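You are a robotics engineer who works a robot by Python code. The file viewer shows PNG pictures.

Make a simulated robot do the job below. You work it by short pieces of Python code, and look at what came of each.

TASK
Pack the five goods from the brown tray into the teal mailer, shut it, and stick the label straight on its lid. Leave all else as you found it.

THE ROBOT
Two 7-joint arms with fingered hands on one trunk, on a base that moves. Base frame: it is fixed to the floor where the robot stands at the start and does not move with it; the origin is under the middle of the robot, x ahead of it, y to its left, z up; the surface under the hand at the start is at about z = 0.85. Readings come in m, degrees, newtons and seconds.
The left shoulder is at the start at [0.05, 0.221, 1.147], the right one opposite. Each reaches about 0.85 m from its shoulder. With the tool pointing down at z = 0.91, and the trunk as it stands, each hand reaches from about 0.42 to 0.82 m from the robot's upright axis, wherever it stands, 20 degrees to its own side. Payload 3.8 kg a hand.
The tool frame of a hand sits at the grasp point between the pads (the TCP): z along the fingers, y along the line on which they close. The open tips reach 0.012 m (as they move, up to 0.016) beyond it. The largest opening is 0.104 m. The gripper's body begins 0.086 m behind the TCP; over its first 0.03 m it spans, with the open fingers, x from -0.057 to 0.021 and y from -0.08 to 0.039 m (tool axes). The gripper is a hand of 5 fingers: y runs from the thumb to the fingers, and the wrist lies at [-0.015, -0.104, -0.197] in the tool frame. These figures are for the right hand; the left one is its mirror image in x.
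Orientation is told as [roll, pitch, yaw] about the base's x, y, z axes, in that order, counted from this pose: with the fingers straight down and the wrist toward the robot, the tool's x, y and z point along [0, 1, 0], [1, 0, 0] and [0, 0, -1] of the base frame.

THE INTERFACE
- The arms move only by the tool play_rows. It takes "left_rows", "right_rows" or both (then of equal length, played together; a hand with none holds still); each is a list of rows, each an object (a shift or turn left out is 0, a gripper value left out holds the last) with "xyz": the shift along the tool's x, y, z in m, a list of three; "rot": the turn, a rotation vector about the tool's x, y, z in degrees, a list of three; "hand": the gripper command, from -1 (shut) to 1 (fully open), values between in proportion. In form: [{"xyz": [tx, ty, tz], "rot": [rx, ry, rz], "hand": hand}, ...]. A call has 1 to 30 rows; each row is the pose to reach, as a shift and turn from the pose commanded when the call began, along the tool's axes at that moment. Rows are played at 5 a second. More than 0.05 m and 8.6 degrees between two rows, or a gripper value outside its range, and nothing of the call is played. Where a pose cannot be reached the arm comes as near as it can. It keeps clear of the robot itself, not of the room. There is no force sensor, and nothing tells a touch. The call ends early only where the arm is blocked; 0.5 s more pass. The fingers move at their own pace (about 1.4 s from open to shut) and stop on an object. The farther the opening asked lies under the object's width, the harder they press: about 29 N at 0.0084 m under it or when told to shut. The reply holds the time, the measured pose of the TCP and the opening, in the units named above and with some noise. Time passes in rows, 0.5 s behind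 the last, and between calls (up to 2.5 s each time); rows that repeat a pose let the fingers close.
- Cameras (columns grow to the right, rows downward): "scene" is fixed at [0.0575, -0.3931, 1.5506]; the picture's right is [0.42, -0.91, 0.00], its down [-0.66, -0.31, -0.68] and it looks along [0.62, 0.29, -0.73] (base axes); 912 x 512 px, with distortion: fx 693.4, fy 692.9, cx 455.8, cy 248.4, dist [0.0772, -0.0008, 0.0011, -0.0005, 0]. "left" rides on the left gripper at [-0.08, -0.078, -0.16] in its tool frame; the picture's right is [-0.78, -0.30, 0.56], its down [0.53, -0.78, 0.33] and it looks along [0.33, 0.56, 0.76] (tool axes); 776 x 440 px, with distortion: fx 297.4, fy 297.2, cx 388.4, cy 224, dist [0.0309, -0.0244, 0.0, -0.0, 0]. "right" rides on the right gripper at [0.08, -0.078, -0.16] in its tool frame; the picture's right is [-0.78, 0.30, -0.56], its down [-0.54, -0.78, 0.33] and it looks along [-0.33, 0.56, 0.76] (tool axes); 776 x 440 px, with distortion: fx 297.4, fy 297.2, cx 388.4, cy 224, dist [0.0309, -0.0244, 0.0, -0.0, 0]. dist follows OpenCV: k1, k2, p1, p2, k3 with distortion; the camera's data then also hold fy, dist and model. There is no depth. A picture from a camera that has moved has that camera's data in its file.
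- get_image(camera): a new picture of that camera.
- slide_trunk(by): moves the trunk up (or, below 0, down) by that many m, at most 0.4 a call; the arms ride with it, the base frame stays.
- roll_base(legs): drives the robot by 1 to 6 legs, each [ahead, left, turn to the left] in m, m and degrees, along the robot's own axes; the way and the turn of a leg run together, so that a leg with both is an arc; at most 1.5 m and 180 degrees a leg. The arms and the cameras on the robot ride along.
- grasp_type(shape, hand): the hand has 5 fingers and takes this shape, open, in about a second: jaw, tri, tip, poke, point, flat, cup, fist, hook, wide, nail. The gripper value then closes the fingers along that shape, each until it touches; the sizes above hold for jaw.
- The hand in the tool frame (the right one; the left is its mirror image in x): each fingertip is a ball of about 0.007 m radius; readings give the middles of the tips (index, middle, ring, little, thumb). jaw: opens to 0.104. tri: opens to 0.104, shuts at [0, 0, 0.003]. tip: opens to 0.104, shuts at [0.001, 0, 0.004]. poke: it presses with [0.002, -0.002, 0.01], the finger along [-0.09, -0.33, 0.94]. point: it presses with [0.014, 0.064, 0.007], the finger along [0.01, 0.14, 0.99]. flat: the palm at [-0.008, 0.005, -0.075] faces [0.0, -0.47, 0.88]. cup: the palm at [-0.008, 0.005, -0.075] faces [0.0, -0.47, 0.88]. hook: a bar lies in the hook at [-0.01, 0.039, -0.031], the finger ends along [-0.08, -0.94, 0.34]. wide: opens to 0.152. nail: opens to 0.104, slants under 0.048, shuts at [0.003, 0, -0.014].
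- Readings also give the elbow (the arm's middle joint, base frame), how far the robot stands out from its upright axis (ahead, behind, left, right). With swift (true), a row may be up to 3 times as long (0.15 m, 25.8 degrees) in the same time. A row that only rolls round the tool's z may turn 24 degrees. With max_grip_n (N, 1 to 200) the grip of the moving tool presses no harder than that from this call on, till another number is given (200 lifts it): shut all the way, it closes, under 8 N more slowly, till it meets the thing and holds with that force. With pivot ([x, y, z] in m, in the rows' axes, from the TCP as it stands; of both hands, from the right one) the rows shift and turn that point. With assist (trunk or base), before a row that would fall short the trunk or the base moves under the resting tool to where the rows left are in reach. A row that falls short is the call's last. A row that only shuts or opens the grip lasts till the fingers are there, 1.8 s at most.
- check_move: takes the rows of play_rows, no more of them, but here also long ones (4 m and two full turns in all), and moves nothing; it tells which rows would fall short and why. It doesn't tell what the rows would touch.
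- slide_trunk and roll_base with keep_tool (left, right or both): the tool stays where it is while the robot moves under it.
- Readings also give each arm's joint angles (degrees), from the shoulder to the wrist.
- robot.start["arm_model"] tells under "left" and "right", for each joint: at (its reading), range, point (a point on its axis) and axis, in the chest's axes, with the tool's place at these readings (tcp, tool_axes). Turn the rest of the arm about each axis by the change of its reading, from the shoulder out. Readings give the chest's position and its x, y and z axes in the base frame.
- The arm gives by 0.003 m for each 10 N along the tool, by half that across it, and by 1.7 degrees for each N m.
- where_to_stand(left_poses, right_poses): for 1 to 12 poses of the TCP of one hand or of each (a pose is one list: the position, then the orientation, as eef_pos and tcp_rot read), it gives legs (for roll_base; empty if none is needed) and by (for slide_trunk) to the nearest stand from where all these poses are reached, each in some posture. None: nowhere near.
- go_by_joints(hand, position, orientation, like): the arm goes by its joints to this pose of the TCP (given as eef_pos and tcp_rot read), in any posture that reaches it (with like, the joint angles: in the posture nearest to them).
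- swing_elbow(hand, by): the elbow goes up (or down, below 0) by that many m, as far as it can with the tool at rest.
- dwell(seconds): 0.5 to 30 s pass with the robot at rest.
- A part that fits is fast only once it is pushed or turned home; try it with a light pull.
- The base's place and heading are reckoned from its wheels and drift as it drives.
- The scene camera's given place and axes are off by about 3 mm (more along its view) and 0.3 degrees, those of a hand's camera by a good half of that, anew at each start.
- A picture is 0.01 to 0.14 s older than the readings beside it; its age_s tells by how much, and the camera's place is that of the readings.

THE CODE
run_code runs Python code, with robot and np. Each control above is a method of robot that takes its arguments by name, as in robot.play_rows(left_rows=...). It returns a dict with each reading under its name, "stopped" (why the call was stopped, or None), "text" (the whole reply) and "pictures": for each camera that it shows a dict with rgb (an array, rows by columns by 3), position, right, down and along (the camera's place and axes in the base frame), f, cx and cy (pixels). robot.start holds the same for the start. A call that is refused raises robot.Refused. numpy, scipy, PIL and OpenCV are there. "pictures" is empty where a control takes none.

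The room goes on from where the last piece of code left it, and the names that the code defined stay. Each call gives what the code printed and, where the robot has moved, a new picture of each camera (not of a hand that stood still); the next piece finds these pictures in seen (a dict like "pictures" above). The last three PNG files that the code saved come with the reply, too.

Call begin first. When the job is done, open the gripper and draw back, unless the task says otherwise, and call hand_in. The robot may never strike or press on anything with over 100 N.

Request:
begin()

```text
The code runs in /workdir/runs/start0.
clock: 0.0
left_eef_pos: [0.5235, 0.007, 0.9794]
left_tcp_rot: [0.1, -0.1, -0.1]
left_width: 0.1037
left_shape: jaw
left_fingertips: [[-0.0055, 0.0573, 0.0035], [0.0104, 0.0584, 0.004], [0.028, 0.0597, -0.0001], [0.0431, 0.0571, -0.0193], [-0.0008, -0.0596, 0.0022]]
left_joint angles: [52.3, 1.8, -35.9, 106.4, 6.0, -111.1, 37.7]
left_elbow: [0.2715, 0.2112, 0.9536]
right_eef_pos: [0.4198, -0.3457, 1.0613]
right_tcp_rot: [-0.1, 0.0, -0.1]
right_width: 0.1037
right_shape: jaw
right_fingertips: [[0.0061, 0.0571, 0.0026], [-0.0109, 0.0593, 0.0044], [-0.0284, 0.0588, 0.0003], [-0.043, 0.0574, -0.0187], [-0.0001, -0.0589, 0.0021]]
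right_joint angles: [46.4, 109.3, -23.1, 129.5, 92.2, -61.4, 34.8]
right_elbow: [0.0216, -0.5019, 1.2304]
trunk travel left (down, up): [-0.225, 0.231]
robot x, y, heading: [0.0011, -0.0013, 0.2]
stands out: [0.599, 0.316, 0.301, 0.576]
chest position: [0.0106, 0.0016, 1.1536]
chest axes: [[0.99, 0.0, -0.141], [0.0, 1.0, 0.0001], [0.141, -0.0001, 0.99]]
at 0 s; pictures: scene, right, left
```

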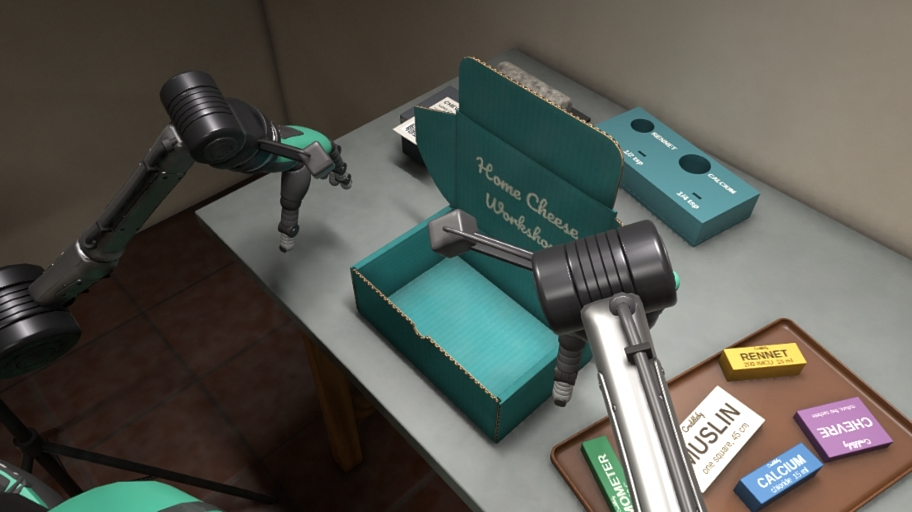

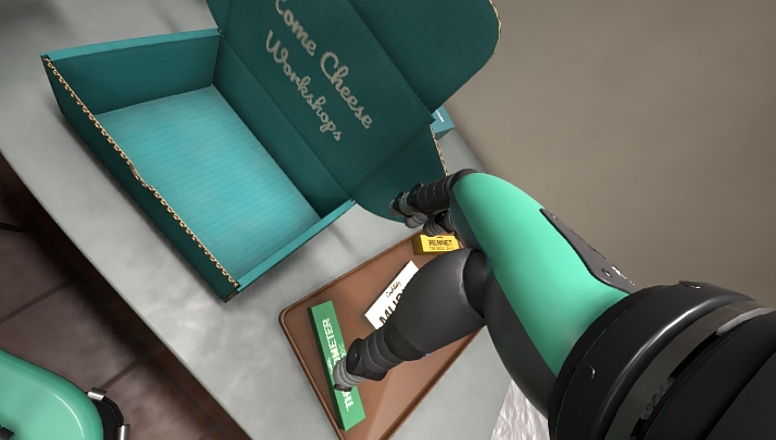

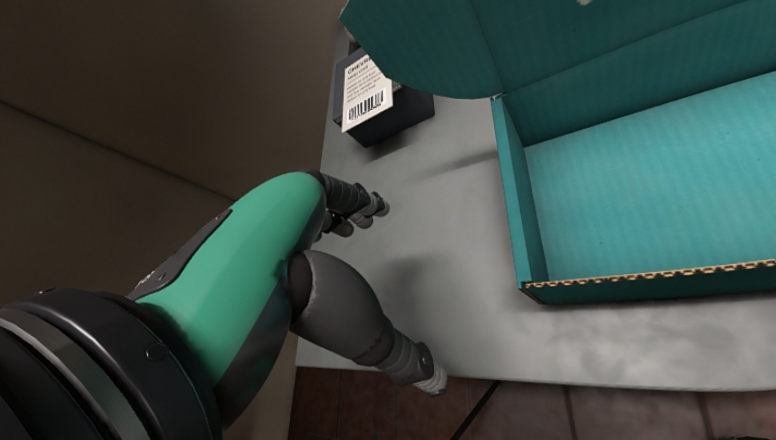

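```python
import numpy as np, cv2, json, time
from PIL import Image
print(robot.start.keys())
for k,v in robot.start['pictures'].items():
    print(k,{a:(b if a!='rgb' else b.shape) for a,b in v.items()})
print(robot.start['arm_model'])
print([m for m in dir(robot) if not m.startswith('_')])
im=robot.start['pictures']['scene']['rgb']
Image.fromarray(im).resize((1824,1024),Image.LANCZOS).save('s.png')
```

```text
dict_keys(['stopped', 'text', 'clock', 'left_eef_pos', 'left_tcp_rot', 'left_width', 'left_shape', 'left_fingertips', 'left_joint angles', 'left_elbow', 'right_eef_pos', 'right_tcp_rot', 'right_width', 'right_shape', 'right_fingertips', 'right_joint angles', 'right_elbow', 'trunk travel left (down, up)', 'robot x, y, heading', 'stands out', 'chest position', 'chest axes', 'pictures', 'arm_model'])
scene {'position': array([ 0.0575, -0.3931,  1.5506]), 'right': array([ 0.4216, -0.9068,  0.    ]), 'down': array([-0.6617, -0.3077, -0.6837]), 'along': array([ 0.6199,  0.2883, -0.7298]), 'f': 693.4, 'cx': 455.8, 'cy': 248.4, 'fy': 692.9, 'dist': array([ 0.0772, -0.0008,  0.0011, -0.0005,  0.    ]), 'model': 'radial', 'age_s': 0.09, 'rgb': (512, 912, 3)}
right {'position': array([ 0.3431, -0.2643,  1.2229]), 'right': array([ 0.2952, -0.7772,  0.5556]), 'down': array([-0.777 , -0.5337, -0.3339]), 'along': array([ 0.556 , -0.3332, -0.7614]), 'f': 297.4, 'cx': 388.4, 'cy': 224.0, 'fy': 297.2, 'dist': array([ 0.0309, -0.0244,  0.    , -0.    ,  0.    ]), 'model': 'radial', 'age_s': 0.091, 'rgb': (440, 776, 3)}
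left {'position': array([ 0.4454, -0.0758,  1.1419]), 'right': array([-0.2968, -0.775 , -0.5579]), 'down': array([-0.7773,  0.5355, -0.3303]), 'along': array([ 0.5547,  0.3357, -0.7613]), 'f': 297.4, 'cx': 388.4, 'cy': 224.0, 'fy': 297.2, 'dist': array([ 0.0309, -0.0244,  0.    , -0.    ,  0.    ]), 'model': 'radial', 'age_s': 0.092, 'rgb': (440, 776, 3)}
{'left': {'at': [52.3, 1.79, -35.91, 106.36, 6.04, -111.08, 37.75], 'range': [[-66.0, 170.0], [-23.0, 147.0], [-147.0, 147.0], [2.0, 144.0], [-164.0, 164.0], [-115.0, 115.0], [-172.0, 172.0]], 'point': [[0.0397, 0.1522, 0.0002], [0.0397, 0.2212, 0.0002], [0.109, 0.224, -0.0533], [0.2858, 0.213, -0.1596], [0.3404, 0.149, -0.0902], [0.3998, 0.0216, 0.083], [0.4387, 0.0217, 0.0442]], 'axis': [[0.0, -1.0, 0.0001], [0.6114, 0.0001, 0.7913], [-0.791, -0.0311, 0.6111], [-0.3386, -0.8096, -0.4795], [-0.2662, 0.5712, -0.7765], [-0.4317, -0.7909, -0.4338], [-0.7085, -0.0004, 0.7057]], 'slides': [False, False, False, False, False, False, False], 'tcp': [0.531, 0.0067, -0.0976], 'tool_axes': [[-0.0005, 1.0, 0.0001], [0.99, 0.0004, 0.1411], [0.1411, 0.0002, -0.99]]}, 'right': {'at': [46.44, 109.3, -23.07, 129.47, 92.2, -61.41, 34.78], 'range': [[-66.0, 170.0], [-23.0, 147.0], [-147.0, 147.0], [2.0, 144.0], [-164.0, 164.0], [-115.0, 115.0], [-172.0, 172.0]], 'point': [[0.0397, -0.152, 0.0002], [0.0397, -0.221, 0.0003], [0.0187, -0.3037, 0.0202], [-0.0036, -0.5004, 0.079], [0.097, -0.4719, 0.1101], [0.2862, -0.3604, 0.1488], [0.3252, -0.3604, 0.1099]], 'axis': [[0.0, -1.0, 0.0001], [-0.6889, -0.0001, -0.7248], [-0.2396, -0.9438, 0.2278], [-0.3594, 0.3042, 0.8822], [0.8485, 0.4999, 0.1733], [0.4018, -0.822, 0.4036], [0.7083, -0.0004, -0.7059]], 'slides': [False, False, False, False, False, False, False], 'tcp': [0.4174, -0.3455, -0.0318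], 'tool_axes': [[0.001, 1.0, 0.0005], [0.99, -0.001, 0.1408], [0.1408, 0.0003, -0.99]]}}
['Refused', 'start']
at 0 s; pictures: s.png
```

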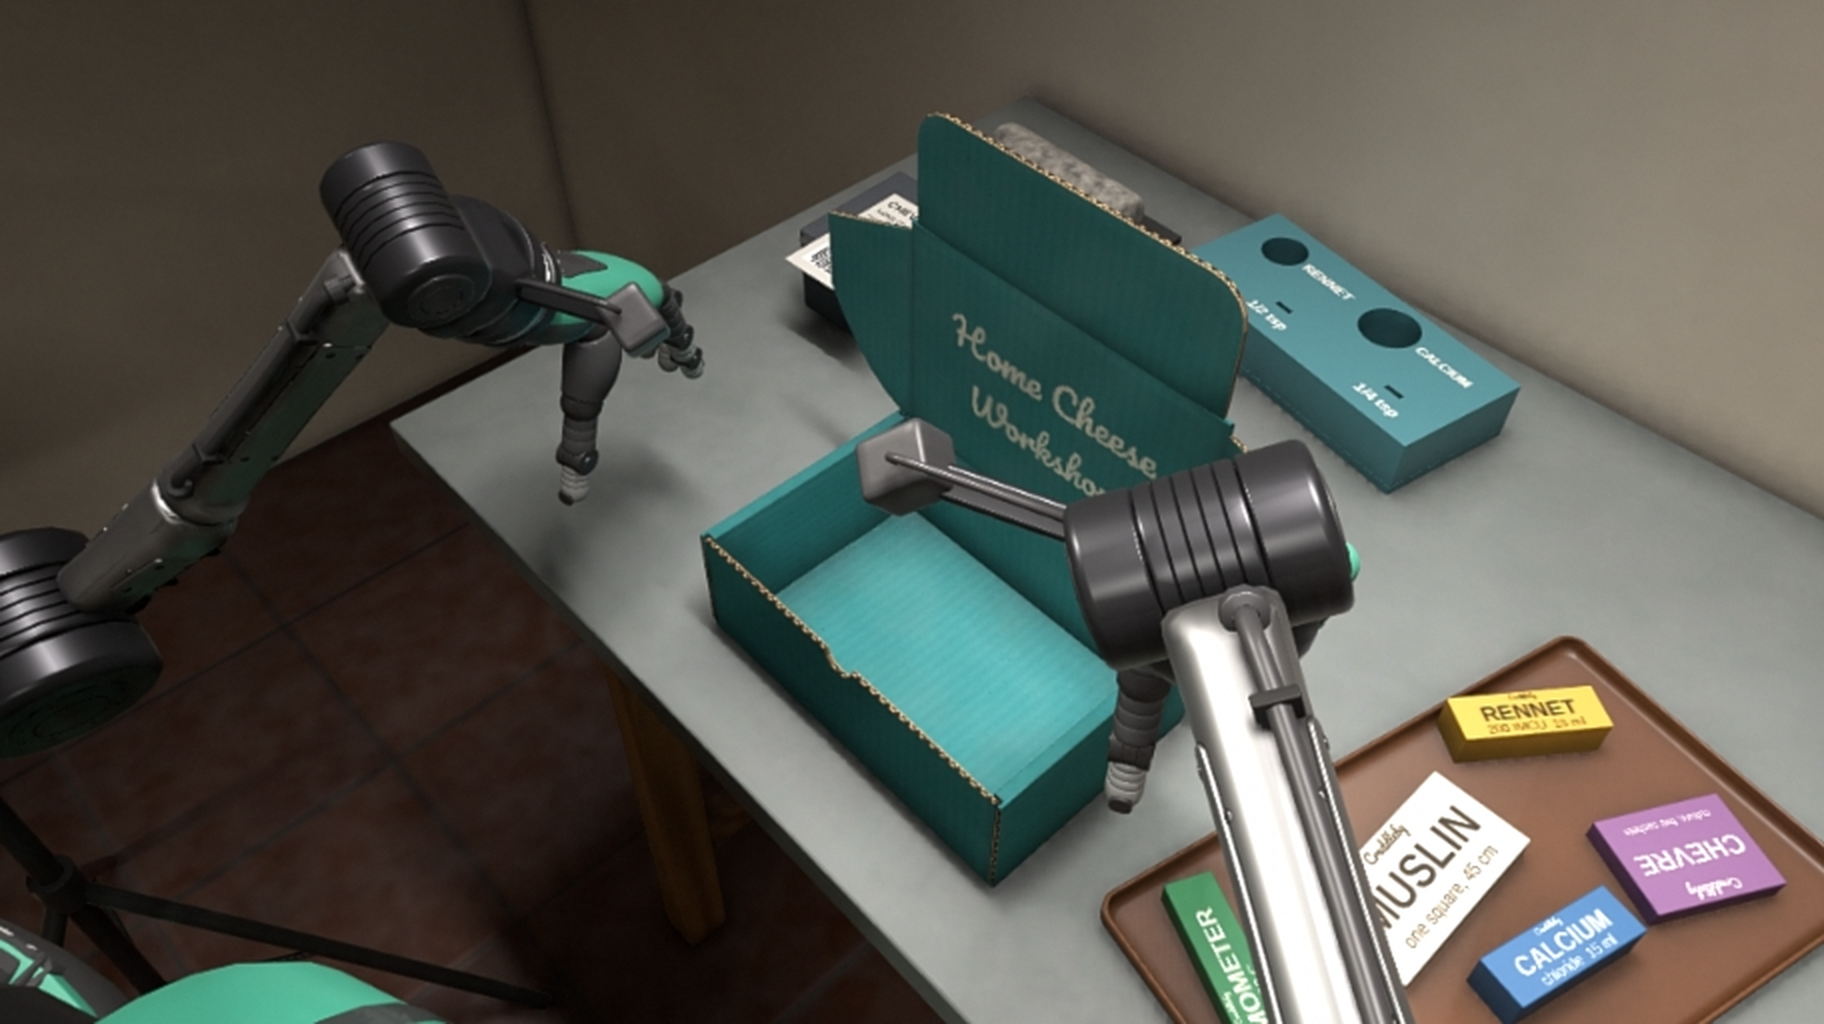

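```python
from scipy.spatial.transform import Rotation as Rot, Slerp
np.set_printoptions(precision=4,suppress=True,linewidth=160)
R0=np.array([[0,1,0],[1,0,0],[0,0,-1.]]).T
def rpy2R(r): return Rot.from_euler('xyz',r,degrees=True).as_matrix()@R0
def R2rpy(R): return Rot.from_matrix(R@R0.T).as_euler('xyz',degrees=True)
def Kof(c): return np.array([[c['f'],0,c['cx']],[0,c.get('fy',c['f']),c['cy']],[0,0,1.]])
def Rc(c):
    M=np.array([c['right'],c['down'],c['along']]).T
    u,s,vt=np.linalg.svd(M); return u@vt
def ray(c,uv):
    p=cv2.undistortPointsIter(np.array([[uv]],float),Kof(c),np.array(c['dist'],float),None,None,(3,50,1e-9))[0,0]
    d=Rc(c)@np.array([p[0],p[1],1.]); return np.array(c['position'],float),d/np.linalg.norm(d)
def onz(c,uv,z):
    o,d=ray(c,uv); return o+d*(z-o[2])/d[2]
def onplane(c,uv,p,n):
    o,d=ray(c,uv); n=np.array(n,float); return o+d*((np.array(p)-o)@n)/(d@n)
def proj(c,P):
    P=np.atleast_2d(np.array(P,float)); X=(P-np.array(c['position']))@Rc(c)
    uv,_=cv2.projectPoints(X,np.zeros(3),np.zeros(3),Kof(c),np.array(c['dist'],float)); return uv[:,0].squeeze()
def tri(*obs):
    A=np.zeros((3,3));b=np.zeros(3);rs=[]
    for c,uv in obs:
        o,d=ray(c,uv);M=np.eye(3)-np.outer(d,d);A+=M;b+=M@o;rs.append((o,M))
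    P=np.linalg.solve(A,b)
    return P,[round(float(np.linalg.norm(M@(P-o))),4) for o,M in rs]
def crop(c,box,name,scale=4,grid=True,pts=None,gamma=1.0,step=20):
    im=c['rgb'] if isinstance(c,dict) else c
    x0,y0,x1,y1=[int(v) for v in box]
    x0=max(0,x0);y0=max(0,y0);x1=min(im.shape[1],x1);y1=min(im.shape[0],y1)
    s=im[y0:y1,x0:x1]
    if gamma!=1: s=(255*(s/255.)**gamma).astype(np.uint8)
    s=cv2.resize(s,None,fx=scale,fy=scale,interpolation=cv2.INTER_CUBIC).copy()
    if grid:
        for x in range((x0+step-1)//step*step,x1,step):
            X=int((x-x0+.5)*scale); cv2.line(s,(X,0),(X,8),(255,255,0),1); cv2.putText(s,str(x),(X-12,22),0,.42,(255,255,0),1)
            for y in range((y0+step-1)//step*step,y1,step):
                Y=int((y-y0+.5)*scale); cv2.circle(s,(X,Y),1,(255,255,0),-1)
        for y in range((y0+step-1)//step*step,y1,step):
            Y=int((y-y0+.5)*scale); cv2.line(s,(0,Y),(8,Y),(255,255,0),1); cv2.putText(s,str(y),(10,Y+4),0,.42,(255,255,0),1)
    if pts is not None:
        for p in np.atleast_2d(pts):
            cv2.drawMarker(s,(int((p[0]-x0+.5)*scale),int((p[1]-y0+.5)*scale)),(255,0,0),cv2.MARKER_CROSS,11,1)
    Image.fromarray(s).save(name); return s
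S0=robot.start['pictures']
crop(S0['scene'],(330,40,660,460),'a.png',3)
crop(S0['right'],(20,0,520,320),'b.png',3,gamma=.8)
crop(S0['left'],(320,0,776,320),'c.png',3,gamma=.8)
```

```text
at 0 s; pictures: a.png, b.png, c.png
```

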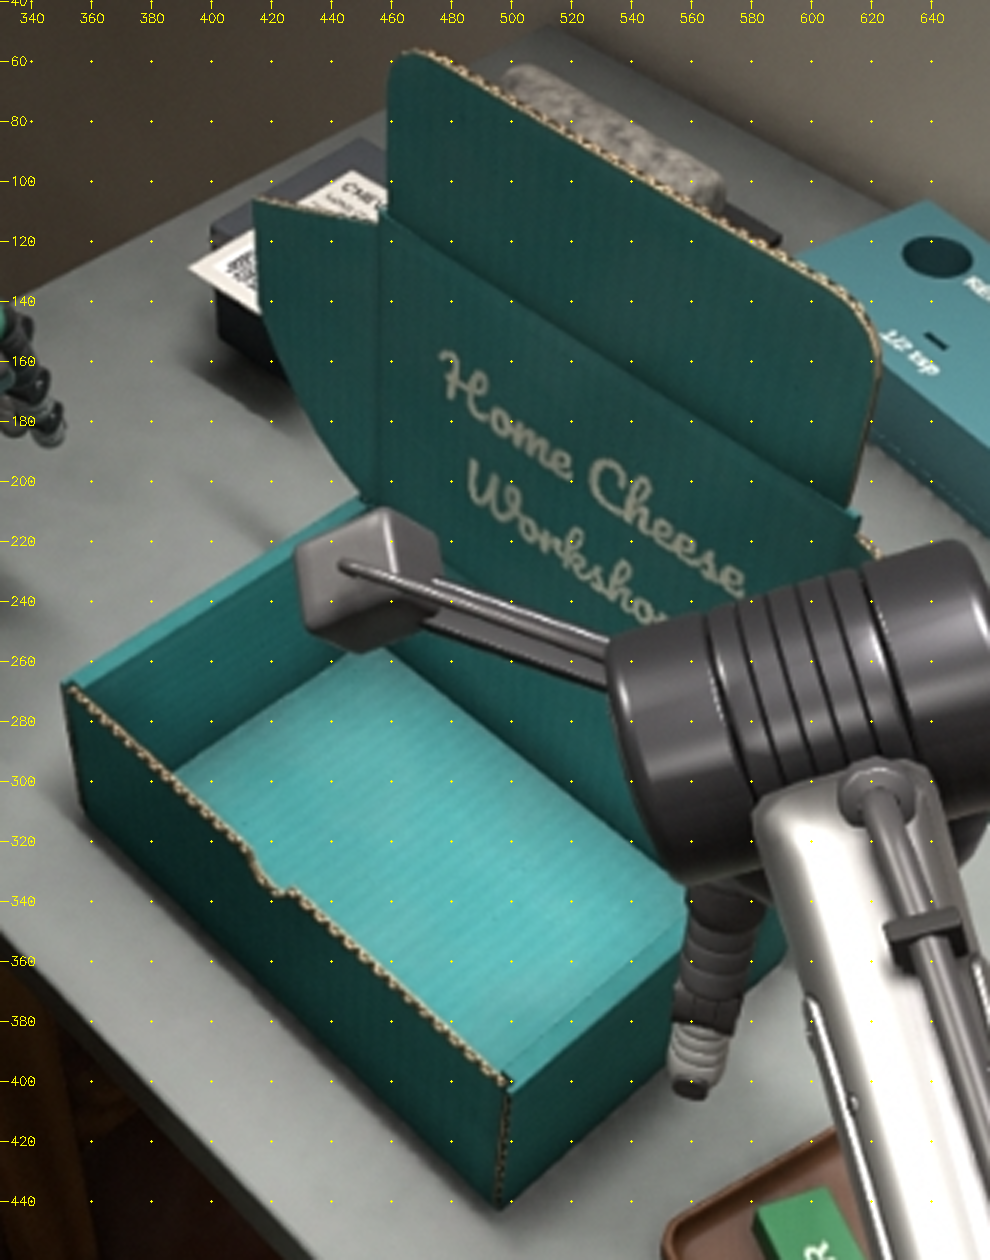

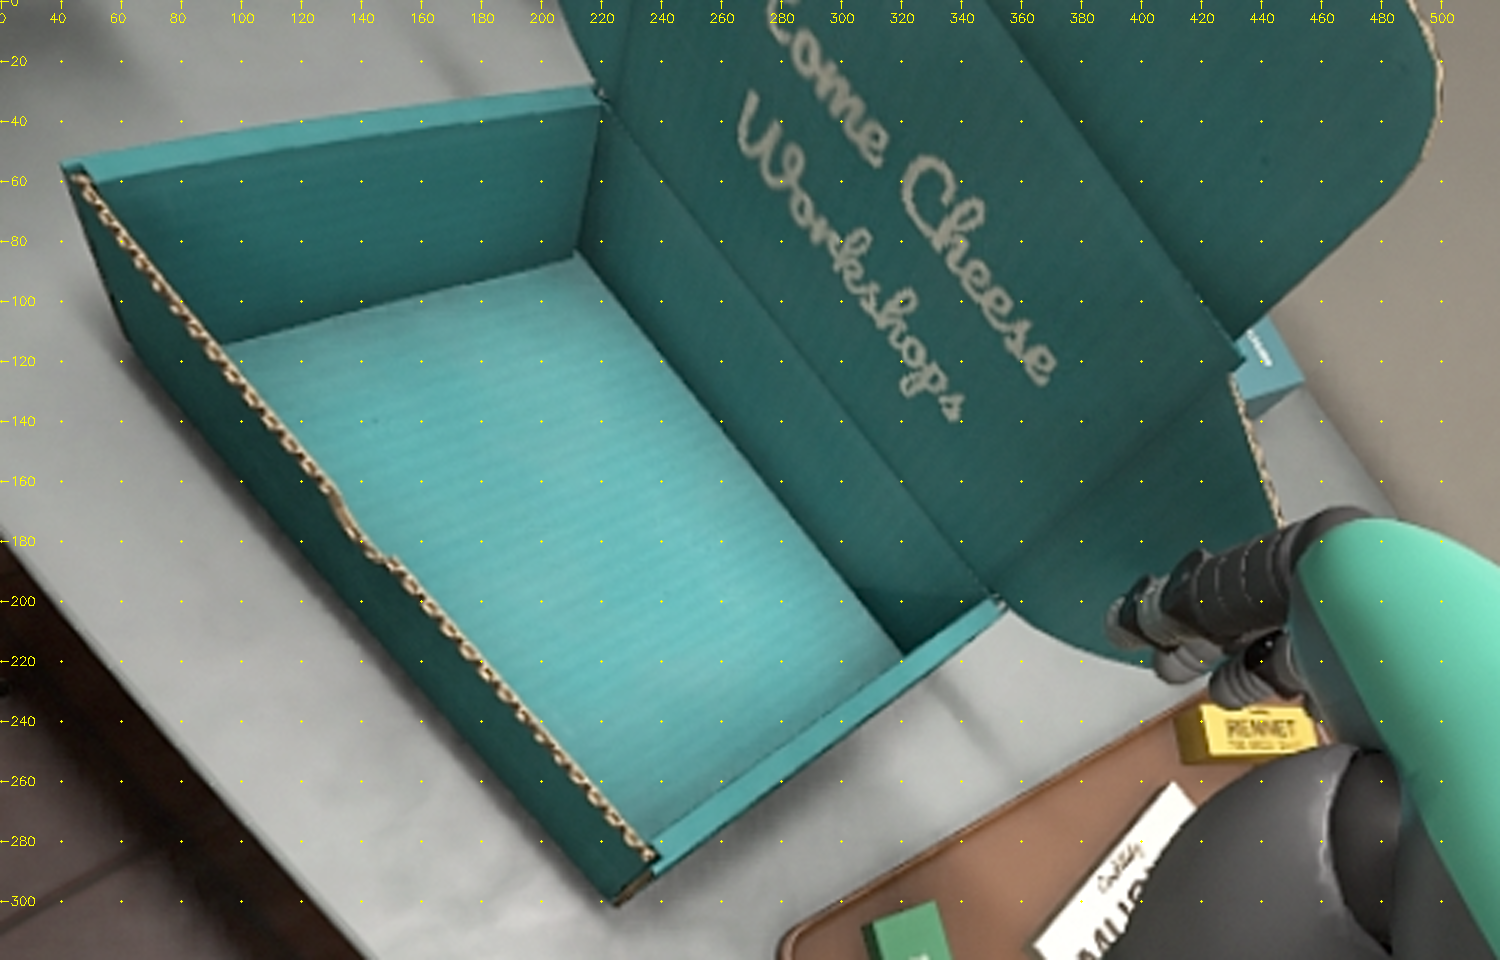

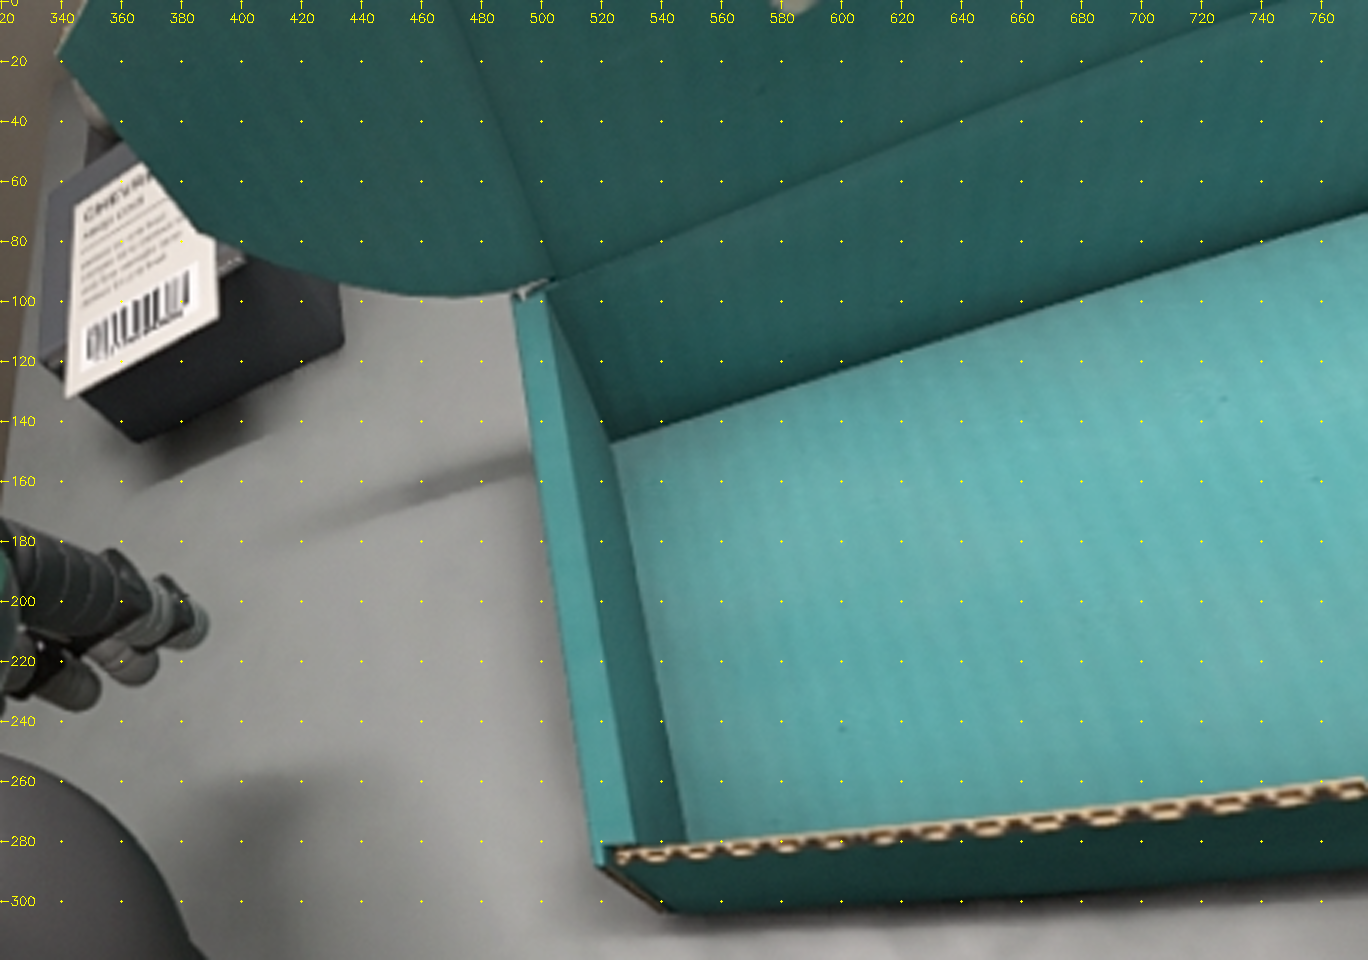

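```python
s,r,l=S0['scene'],S0['right'],S0['left']
F={
'FL top outer':[(s,(350,267.5)),(r,(40,54)),(l,(518,288))],
'FR top outer':[(s,(499.5,403)),(r,(237,291))],
'FR bottom':[(s,(496,443)),(r,(225,302))],
'FL bottom':[(s,(358,311)),(r,(62,113)),(l,(542,304))],
'BL top outer':[(s,(450,205)),(r,(217,28)),(l,(491,98))],
'BL floor':[(r,(212,84)),(l,(523,146.5))],
'lid R top':[(s,(616,212)),(r,(434,119))],
'wing L tip':[(s,(414,106)),(l,(338,18))],
'label FL':[(s,(392.5,129)),(l,(341.5,132))],
'notch':[(s,(421,336)),(r,(144,184))],
}
for k,v in F.items(): print(k,*tri(*v))
for k,uv in {'tableFL':(195,212),'tableBL':(514,48),'front':(480,511)}.items(): print(k,onz(s,uv,.85))
for k,uv in {'rennet':(762,355),'chevre':(843,425),'calcium':(779,470),'muslin':(720,430),'therm':(610,470)}.items(): print(k,onz(s,uv,.87))
```

```text
FL top outer [ 0.4942 -0.0543  0.9408] [0.0015, 0.0013, 0.0002]
FR top outer [ 0.4022 -0.2799  0.9415] [0.0007, 0.0007]
FR bottom [ 0.4046 -0.2797  0.8557] [0.0, 0.0]
FL bottom [ 0.4935 -0.0557  0.8624] [0.0003, 0.0004, 0.0001]
BL top outer [ 0.6381 -0.114   0.9415] [0.002, 0.0017, 0.0004]
BL floor [ 0.6309 -0.121   0.8643] [0.0009, 0.0009]
lid R top [ 0.5607 -0.3294  1.0848] [0.001, 0.001]
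wing L tip [ 0.666  -0.0558  1.0578] [0.0016, 0.0016]
label FL [0.7606 0.0346 0.9295] [0.0019, 0.0019]
notch [ 0.4464 -0.1718  0.9348] [0.0012, 0.0012]
tableFL [0.5597 0.2544 0.85  ]
tableBL [1.1683 0.0025 0.85  ]
front [ 0.3323 -0.2924  0.85  ]
rennet [ 0.6319 -0.5176  0.87  ]
chevre [ 0.5762 -0.6057  0.87  ]
calcium [ 0.4944 -0.5524  0.87  ]
muslin [ 0.5139 -0.4916  0.87  ]
therm [ 0.4199 -0.3991  0.87  ]
at 0 s; pictures: none, as the robot has not moved
```

```python
last=dict(robot.start)
CMD={h:[np.array(last[h+'_eef_pos'],float),rpy2R(last[h+'_tcp_rot'])] for h in('left','right')}
def upd(r):
    global last
    for k,v in r.items():
        if k!='pictures': last[k]=v
    return r
def meas(h): return np.array(last[h+'_eef_pos'],float),rpy2R(last[h+'_tcp_rot'])
def sync(h=None):
    for k in ([h] if h else ['left','right']): CMD[k]=list(meas(k))
def st(h=None):
    for k in ([h] if h else ['left','right']):
        p,R=meas(k)
        print(k,'pos',p,'rot',last[k+'_tcp_rot'],'w',last[k+'_width'],'err',(p-CMD[k][0]).round(4),round(np.degrees(Rot.from_matrix(CMD[k][1].T@R).magnitude()),1),'J',last[k+'_joint angles'],'elb',last[k+'_elbow'])
def interp(p0,Ra,p1,Rb,step,ang,n=None):
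    d=np.linalg.norm(p1-p0); rv=Rot.from_matrix(Ra.T@Rb).as_rotvec()
    if n is None: n=max(1,int(np.ceil(max(d/step,np.degrees(np.linalg.norm(rv))/ang)-1e-9)))
    return [(p0+(p1-p0)*i/n,Ra@Rot.from_rotvec(rv*i/n).as_matrix()) for i in range(1,n+1)]
def mkrows(h,poses):
    p0,Ra=CMD[h]; rows=[]
    for q in poses:
        d={'xyz':[float(x) for x in Ra.T@(q[0]-p0)],'rot':[float(x) for x in Rot.from_matrix(Ra.T@q[1]).as_rotvec(degrees=True)]}
        if len(q)>2 and q[2] is not None: d['hand']=float(q[2])
        rows.append(d)
    return rows
def play(paths,**kw):
    n=len(next(iter(paths.values())))
    for i in range(0,n,30):
        a={h+'_rows':mkrows(h,p[i:i+30]) for h,p in paths.items()}
        r=upd(robot.play_rows(**a,**kw))
        for h,p in paths.items():
            q=p[i:i+30][-1]; CMD[h]=[np.array(q[0]),np.array(q[1])]
        if r['stopped']:
            print('STOPPED:',r['stopped']); print(r['text'][:700])
            for h in paths: sync(h)
            return False
    return True
def asR(R,h):
    if R is None: return CMD[h][1]
    R=np.array(R,float); return rpy2R(R) if R.shape==(3,) else R
def path(h,wps,step=.03,ang=6):
    p0,Ra=CMD[h]; out=[]
    for w in wps:
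        p1=np.array(w[0],float) if w[0] is not None else p0; Rb=Ra if w[1] is None else asR(w[1],h)
        out+=interp(p0,Ra,p1,Rb,step,ang); p0,Ra=p1,Rb
    return out
def move(h,p=None,R=None,step=.03,ang=6,hand=None,**kw):
    P=path(h,[(p,R)],step,ang)
    if hand is not None: P=[(a,b,hand) for a,b in P]
    return play({h:P},**kw)
def grip(h,g,n=1,**kw):
    return play({h:[(CMD[h][0],CMD[h][1],g)]*n},**kw)
def w2g(w,mx=.104): return 2*w/mx-1
def check(h,wps,step=.05,ang=8):
    P=[]; p0,Ra=CMD[h]
    for w in wps:
        p1=np.array(w[0],float) if w[0] is not None else p0; Rb=Ra if w[1] is None else asR(w[1],h); P.append((p1,Rb)); p0,Ra=p1,Rb
    r=robot.check_move(**{h+'_rows':mkrows(h,P)}); return r['text']
def pic(cam): 
    r=robot.get_image(camera=cam); return r['pictures'][cam]
print(check('right',[((.30,-.60,1.10),(0,0,-22))]))
move('right',(.30,-.60,1.10),(0,0,-22)); st()
```

```text
every row is in reach
right fingertips at the last pose, as now bent (base frame): [[0.356, -0.616, 1.097], [0.351, -0.632, 1.096], [0.344, -0.648, 1.1], [0.337, -0.661, 1.119], [0.245, -0.578, 1.098]]
left pos [0.5238 0.007  0.979 ] rot [0.1, -0.1, -0.1] w 0.1037 err [ 0.0003  0.     -0.0004] 0.0 J [52.3, 1.8, -35.9, 106.3, 6.0, -111.0, 37.7] elb [0.2715, 0.2112, 0.9536]
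right pos [ 0.2986 -0.6006  1.1003] rot [0.2, 0.2, -21.7] w 0.1037 err [-0.0014 -0.0006  0.0003] 0.4 J [69.4, 133.8, -54.8, 108.0, 110.8, -59.4, 3.8] elb [-0.1037, -0.4499, 1.2474]
at 3 s; pictures: scene, right
```

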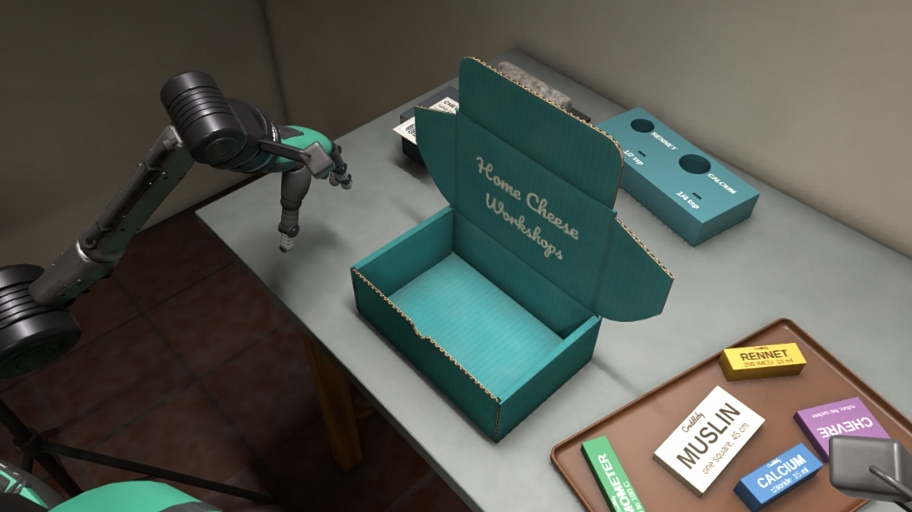

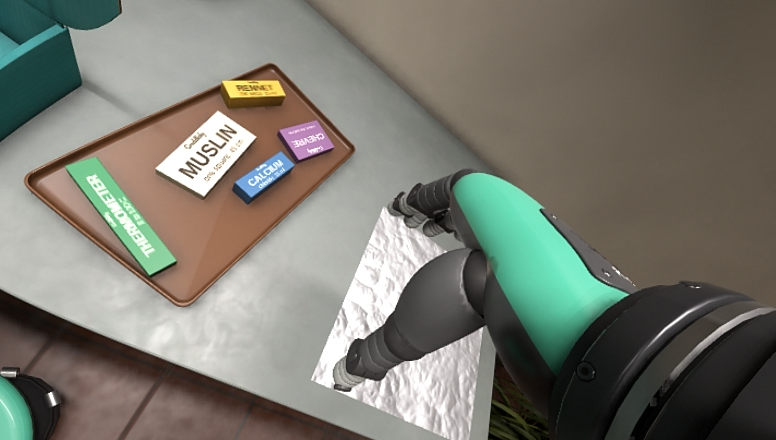

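```python
S1=dict(seen)
crop(S1['scene'],(540,300,912,512),'a.png',4)
crop(S1['right'],(10,50,370,320),'b.png',4)
crop(S1['scene'],(380,40,700,340),'c.png',4,gamma=.8)
```

```text
at 3 s; pictures: a.png, b.png, c.png
```

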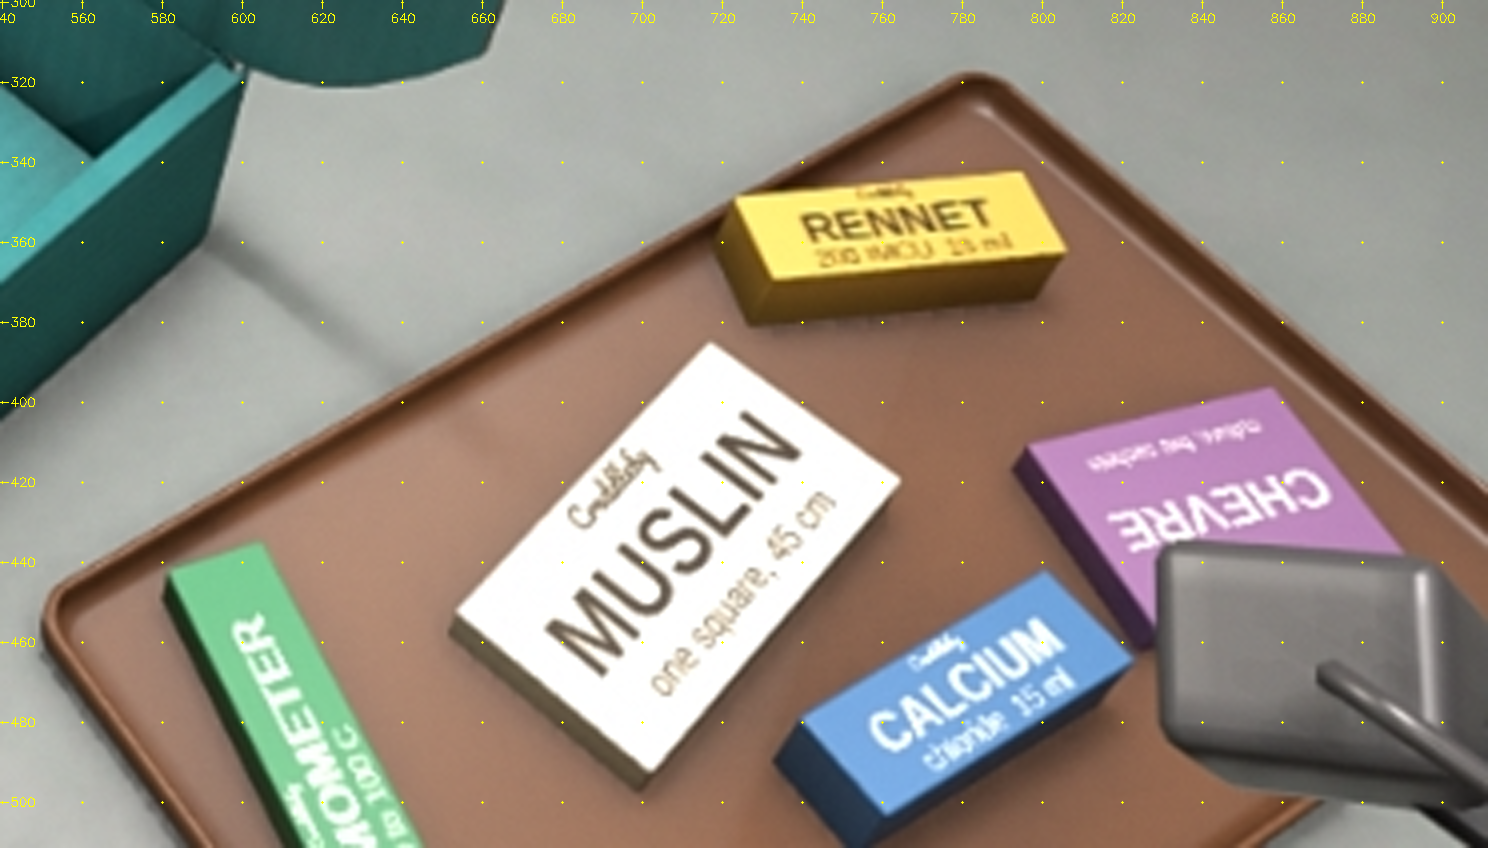

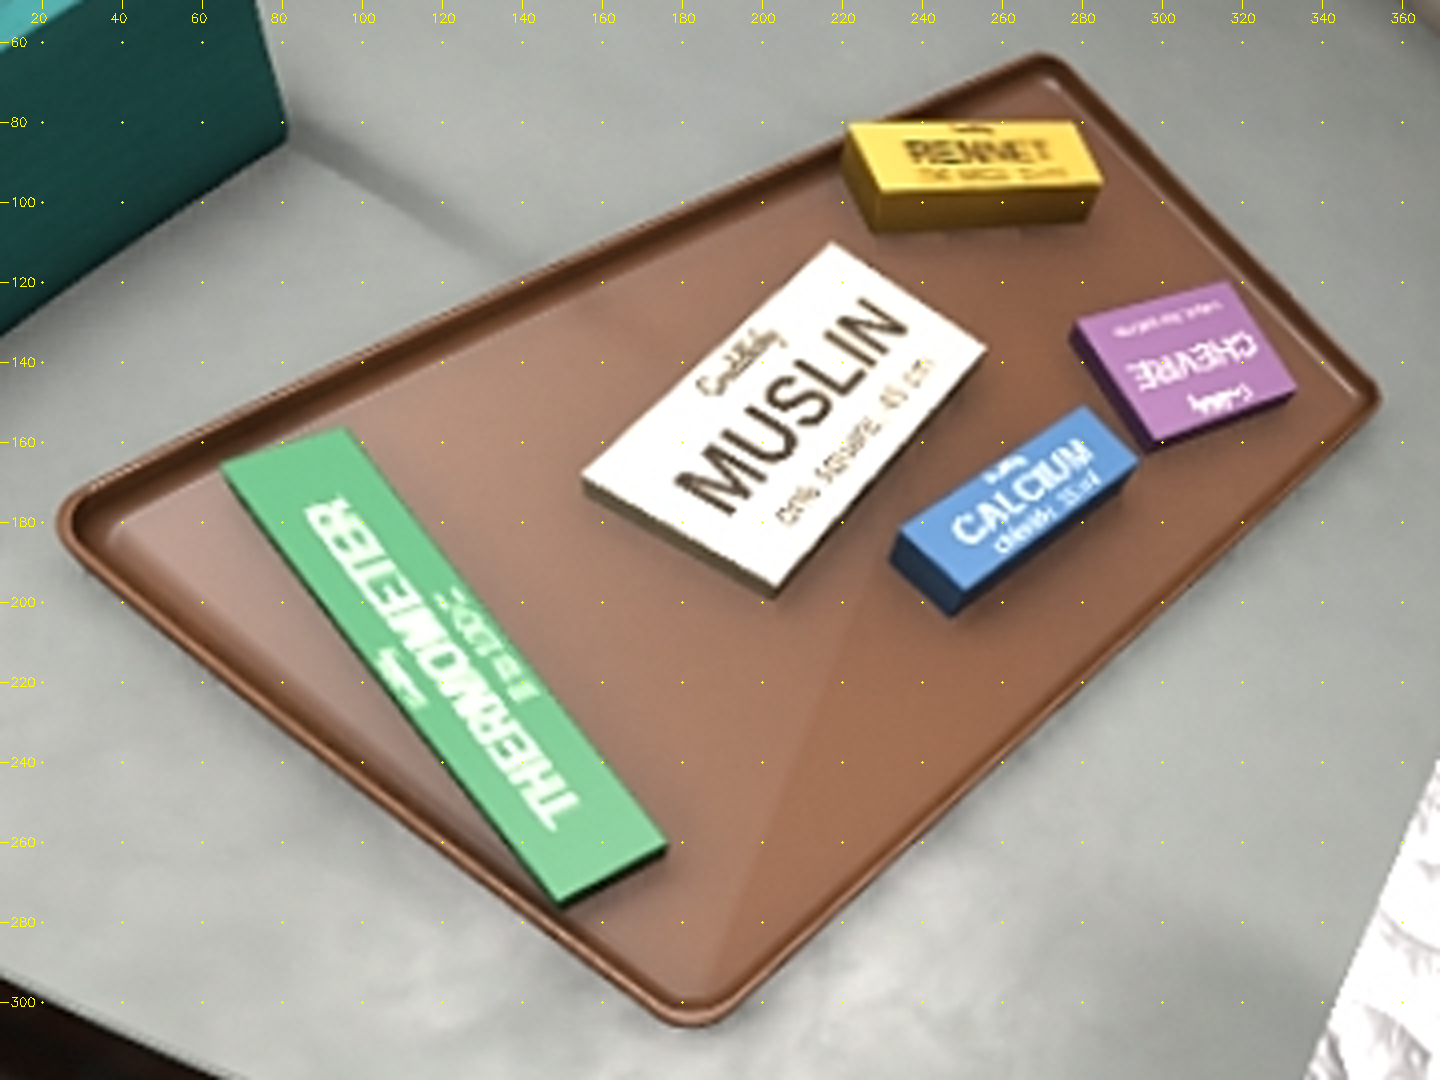

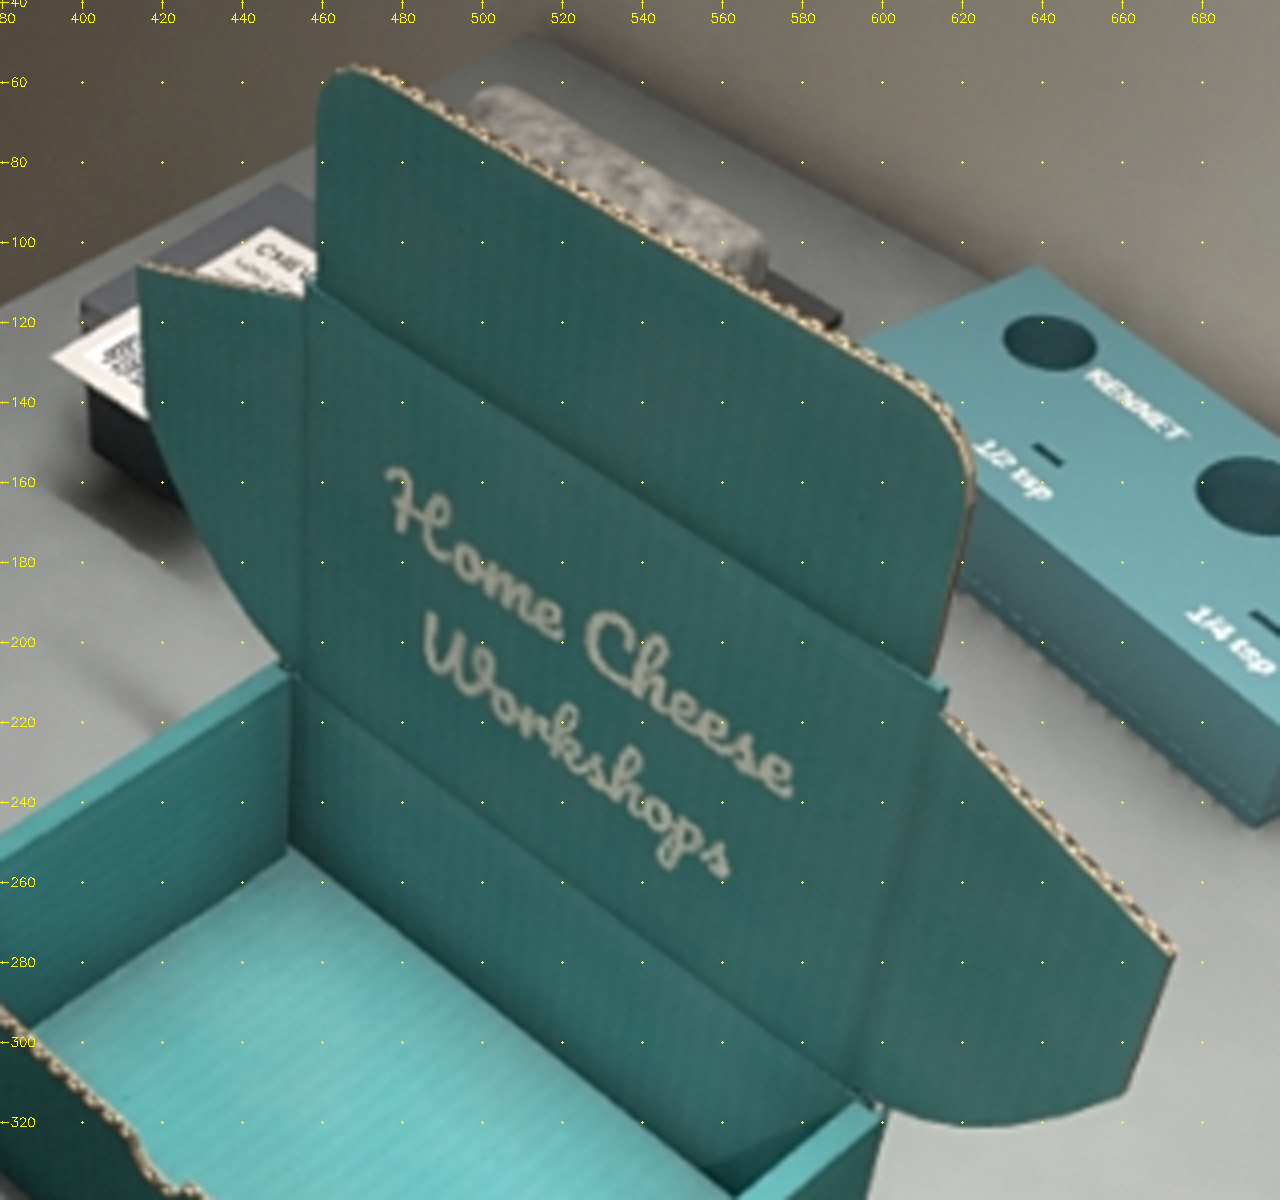

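```python
s,r=S1['scene'],S1['right']
G={
'rennet':[((723.5,348.7),(221.3,80.3)),((794.7,342.3),(277.7,80)),((806,362.3),(285,95.3)),((732.7,369.3),(230,97.5))],
'muslin':[((717,385),(217.3,110)),((764.5,419.7),(256,136.5)),((702,492),(204,196)),((653,452),(155,167.7))],
'calcium':[((801,442),(280.5,151)),((822.7,464.5),(294,165)),((760.5,503.5),(250.3,196.7)),((740,479.7),(235,181))],
'chevre':[((796.7,410.5),(278.7,129.3)),((857.5,396),(316,119.7))],
'therm':[((581.5,441.7),(64.5,165.7)),((604.5,434.7),(95.7,156.3))],
}
for k,v in G.items():
    Ps=[]
    for a,b in v:
        P,e=tri((s,a),(r,b)); Ps.append(P); print(k,P,e)
    print('  sides',[round(np.linalg.norm(Ps[i]-Ps[(i+1)%len(Ps)]),4) for i in range(len(Ps))])
for k,(a,b) in {'rennet bot':((726.7,380.7),(227.7,107.3)),'muslin bot':((699.5,497.5),(202.7,199.3)),'muslin bot2':((651.5,457.5),(155,172)),'calc bot':((733,490),(232,189.5)),'chev bot':((792.5,416.5),(276.7,134.5))}.items(): print(k,*tri((s,a),(r,b)))
print(check('right',[((.46,-.62,1.03),(0,0,20))]))
```

```text
rennet [ 0.6339 -0.4778  0.853 ] [0.0019, 0.0019]
rennet [ 0.6896 -0.5544  0.8439] [0.0004, 0.0004]
rennet [ 0.6719 -0.5714  0.8356] [0.0007, 0.0007]
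rennet [ 0.614  -0.4935  0.8468] [0.0016, 0.0016]
  sides [np.float64(0.0952), np.float64(0.0259), np.float64(0.0976), np.float64(0.0261)]
muslin [ 0.5877 -0.4818  0.8419] [0.0018, 0.0018]
muslin [ 0.5735 -0.5395  0.83  ] [0.0018, 0.0018]
muslin [ 0.4423 -0.4909  0.8555] [0.0031, 0.0031]
muslin [ 0.467  -0.4358  0.8504] [0.0026, 0.0026]
  sides [np.float64(0.0605), np.float64(0.1422), np.float64(0.0606), np.float64(0.1295)]
calcium [ 0.5614 -0.5785  0.831 ] [0.002, 0.002]
calcium [ 0.5395 -0.6005  0.8369] [0.0024, 0.0024]
calcium [ 0.4469 -0.5411  0.8729] [0.0022, 0.0022]
calcium [ 0.47   -0.5213  0.8612] [0.0019, 0.0019]
  sides [np.float64(0.0316), np.float64(0.1158), np.float64(0.0326), np.float64(0.112)]
chevre [ 0.6103 -0.5727  0.8194] [0.0012, 0.0012]
chevre [ 0.6765 -0.6394  0.8024] [0.0001, 0.0001]
  sides [np.float64(0.0955), np.float64(0.0955)]
therm [ 0.4408 -0.3638  0.8576] [0.0032, 0.0032]
therm [ 0.4611 -0.3835  0.8551] [0.0029, 0.0029]
  sides [np.float64(0.0284), np.float64(0.0284)]
rennet bot [ 0.6122 -0.4933  0.825 ] [0.0012, 0.0012]
muslin bot [ 0.4405 -0.4906  0.8475] [0.0025, 0.0025]
muslin bot2 [ 0.4643 -0.4362  0.8438] [0.0023, 0.0023]
calc bot [ 0.4669 -0.5207  0.8415] [0.0024, 0.0024]
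chev bot [ 0.6149 -0.5743  0.7987] [0.0016, 0.0016]
every row is in reach
right fingertips at the last pose, as now bent (base frame): [[0.513, -0.594, 1.027], [0.519, -0.61, 1.026], [0.525, -0.626, 1.03], [0.528, -0.641, 1.049], [0.405, -0.64, 1.028]]
at 3 s; pictures: scene
```

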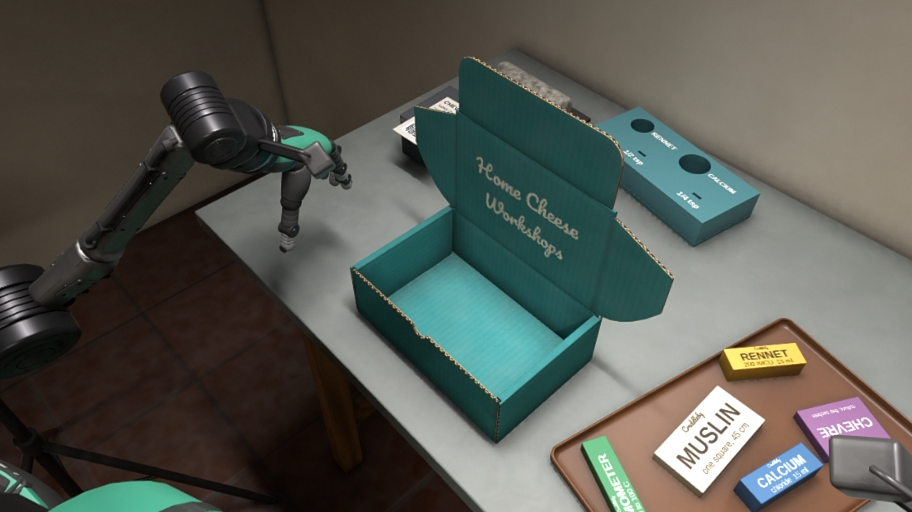

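```python
s=S1['scene']
for k,uv,z in [('leg foot',(348,468),0),('tripod foot',(275,500),0.01),('hub',(28,440),.2),('hub',(28,440),.3),('pole',(0,398),.4),('pole',(0,398),.5),('base',(120,483),.3),('wall corner',(300,160),0)]:
    print(k,onz(s,uv,z))
print(check('left',[((.50,.05,1.10),(0,0,0)),((.50,.22,1.12),(0,0,0))]))
move('left',(.50,.05,1.10),(0,0,0)); move('left',(.50,.22,1.12),(0,0,0)); st()
```

```text
leg foot [0.6283 0.1509 0.    ]
tripod foot [0.4931 0.257  0.01  ]
hub [0.3414 0.7128 0.2   ]
hub [0.3204 0.6309 0.3   ]
pole [0.3407 0.6622 0.4   ]
pole [0.3161 0.5704 0.5   ]
base [0.3235 0.4116 0.3   ]
wall corner [1.528  0.8852 0.    ]
every row is in reach
left fingertips at the last pose, as now bent (base frame): [[0.557, 0.214, 1.118], [0.558, 0.231, 1.117], [0.559, 0.248, 1.121], [0.556, 0.263, 1.14], [0.44, 0.22, 1.119]]
left pos [0.5012 0.2191 1.121 ] rot [0.0, -0.1, -0.1] w 0.1037 err [ 0.0012 -0.0009  0.001 ] 0.1 J [89.8, 57.2, -49.7, 114.5, 69.2, -99.2, 47.3] elb [0.2303, 0.4543, 1.1375]
right pos [ 0.2983 -0.6002  1.1007] rot [0.1, 0.1, -21.7] w 0.1037 err [-0.0017 -0.0002  0.0007] 0.3 J [69.4, 133.9, -54.6, 108.0, 110.8, -59.4, 3.8] elb [-0.1033, -0.447, 1.2494]
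at 6 s; pictures: scene, left
```

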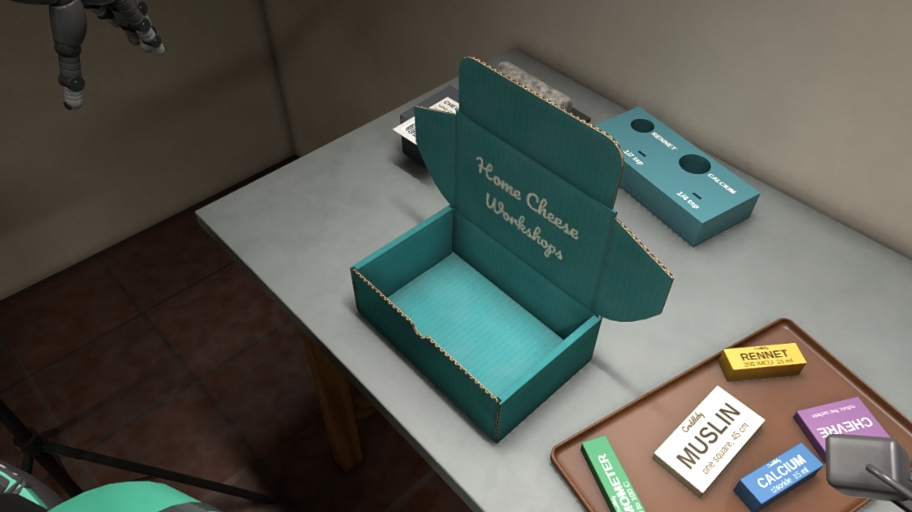

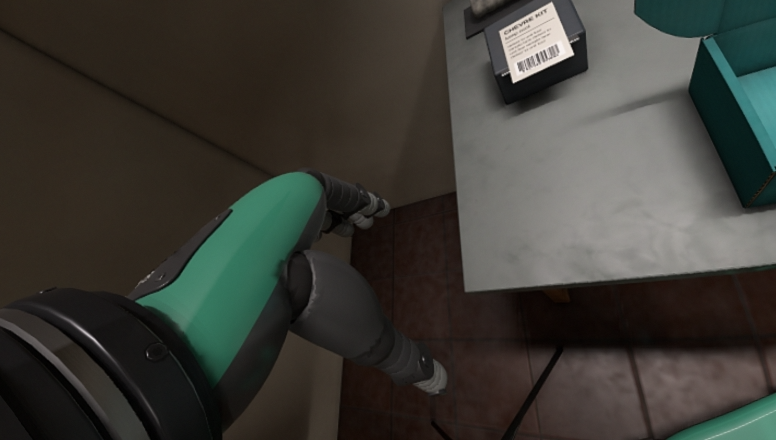

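```python
S2=dict(seen)
r=upd(robot.roll_base(legs=[[0,0,-22]],keep_tool='right')); print(r['text']); sync()
```

```text
clock: 11.8
left_eef_pos: [0.5473, 0.0183, 1.1201]
left_tcp_rot: [0.0, -0.1, -21.6]
left_width: 0.1037
left_shape: jaw
left_fingertips: [[-0.0055, 0.0573, 0.0035], [0.0104, 0.0584, 0.004], [0.028, 0.0597, -0.0001], [0.0431, 0.0571, -0.0193], [-0.0008, -0.0596, 0.0022]]
left_joint angles: [90.5, 57.5, -50.7, 114.6, 69.5, -98.7, 47.5]
left_elbow: [0.3802, 0.3375, 1.1418]
right_eef_pos: [0.3038, -0.5998, 1.0997]
right_tcp_rot: [0.0, -0.1, -21.8]
right_width: 0.1037
right_shape: jaw
right_fingertips: [[0.0061, 0.0571, 0.0026], [-0.0109, 0.0593, 0.0044], [-0.0284, 0.0588, 0.0003], [-0.043, 0.0574, -0.0187], [-0.0001, -0.0589, 0.0021]]
right_joint angles: [52.9, 73.1, -9.9, 99.3, 73.0, -90.9, 11.8]
right_elbow: [-0.0594, -0.5113, 1.1027]
trunk travel left (down, up): [-0.225, 0.232]
robot x, y, heading: [0.0042, 0.0026, -21.7]
stands out: [0.579, 0.359, 0.533, 0.566]
chest position: [0.0118, -0.0047, 1.1517]
chest axes: [[0.9204, -0.3644, -0.1416], [0.3681, 0.9298, 0.0001], [0.1316, -0.0522, 0.9899]]
at 12 s; pictures: scene, right, left
```

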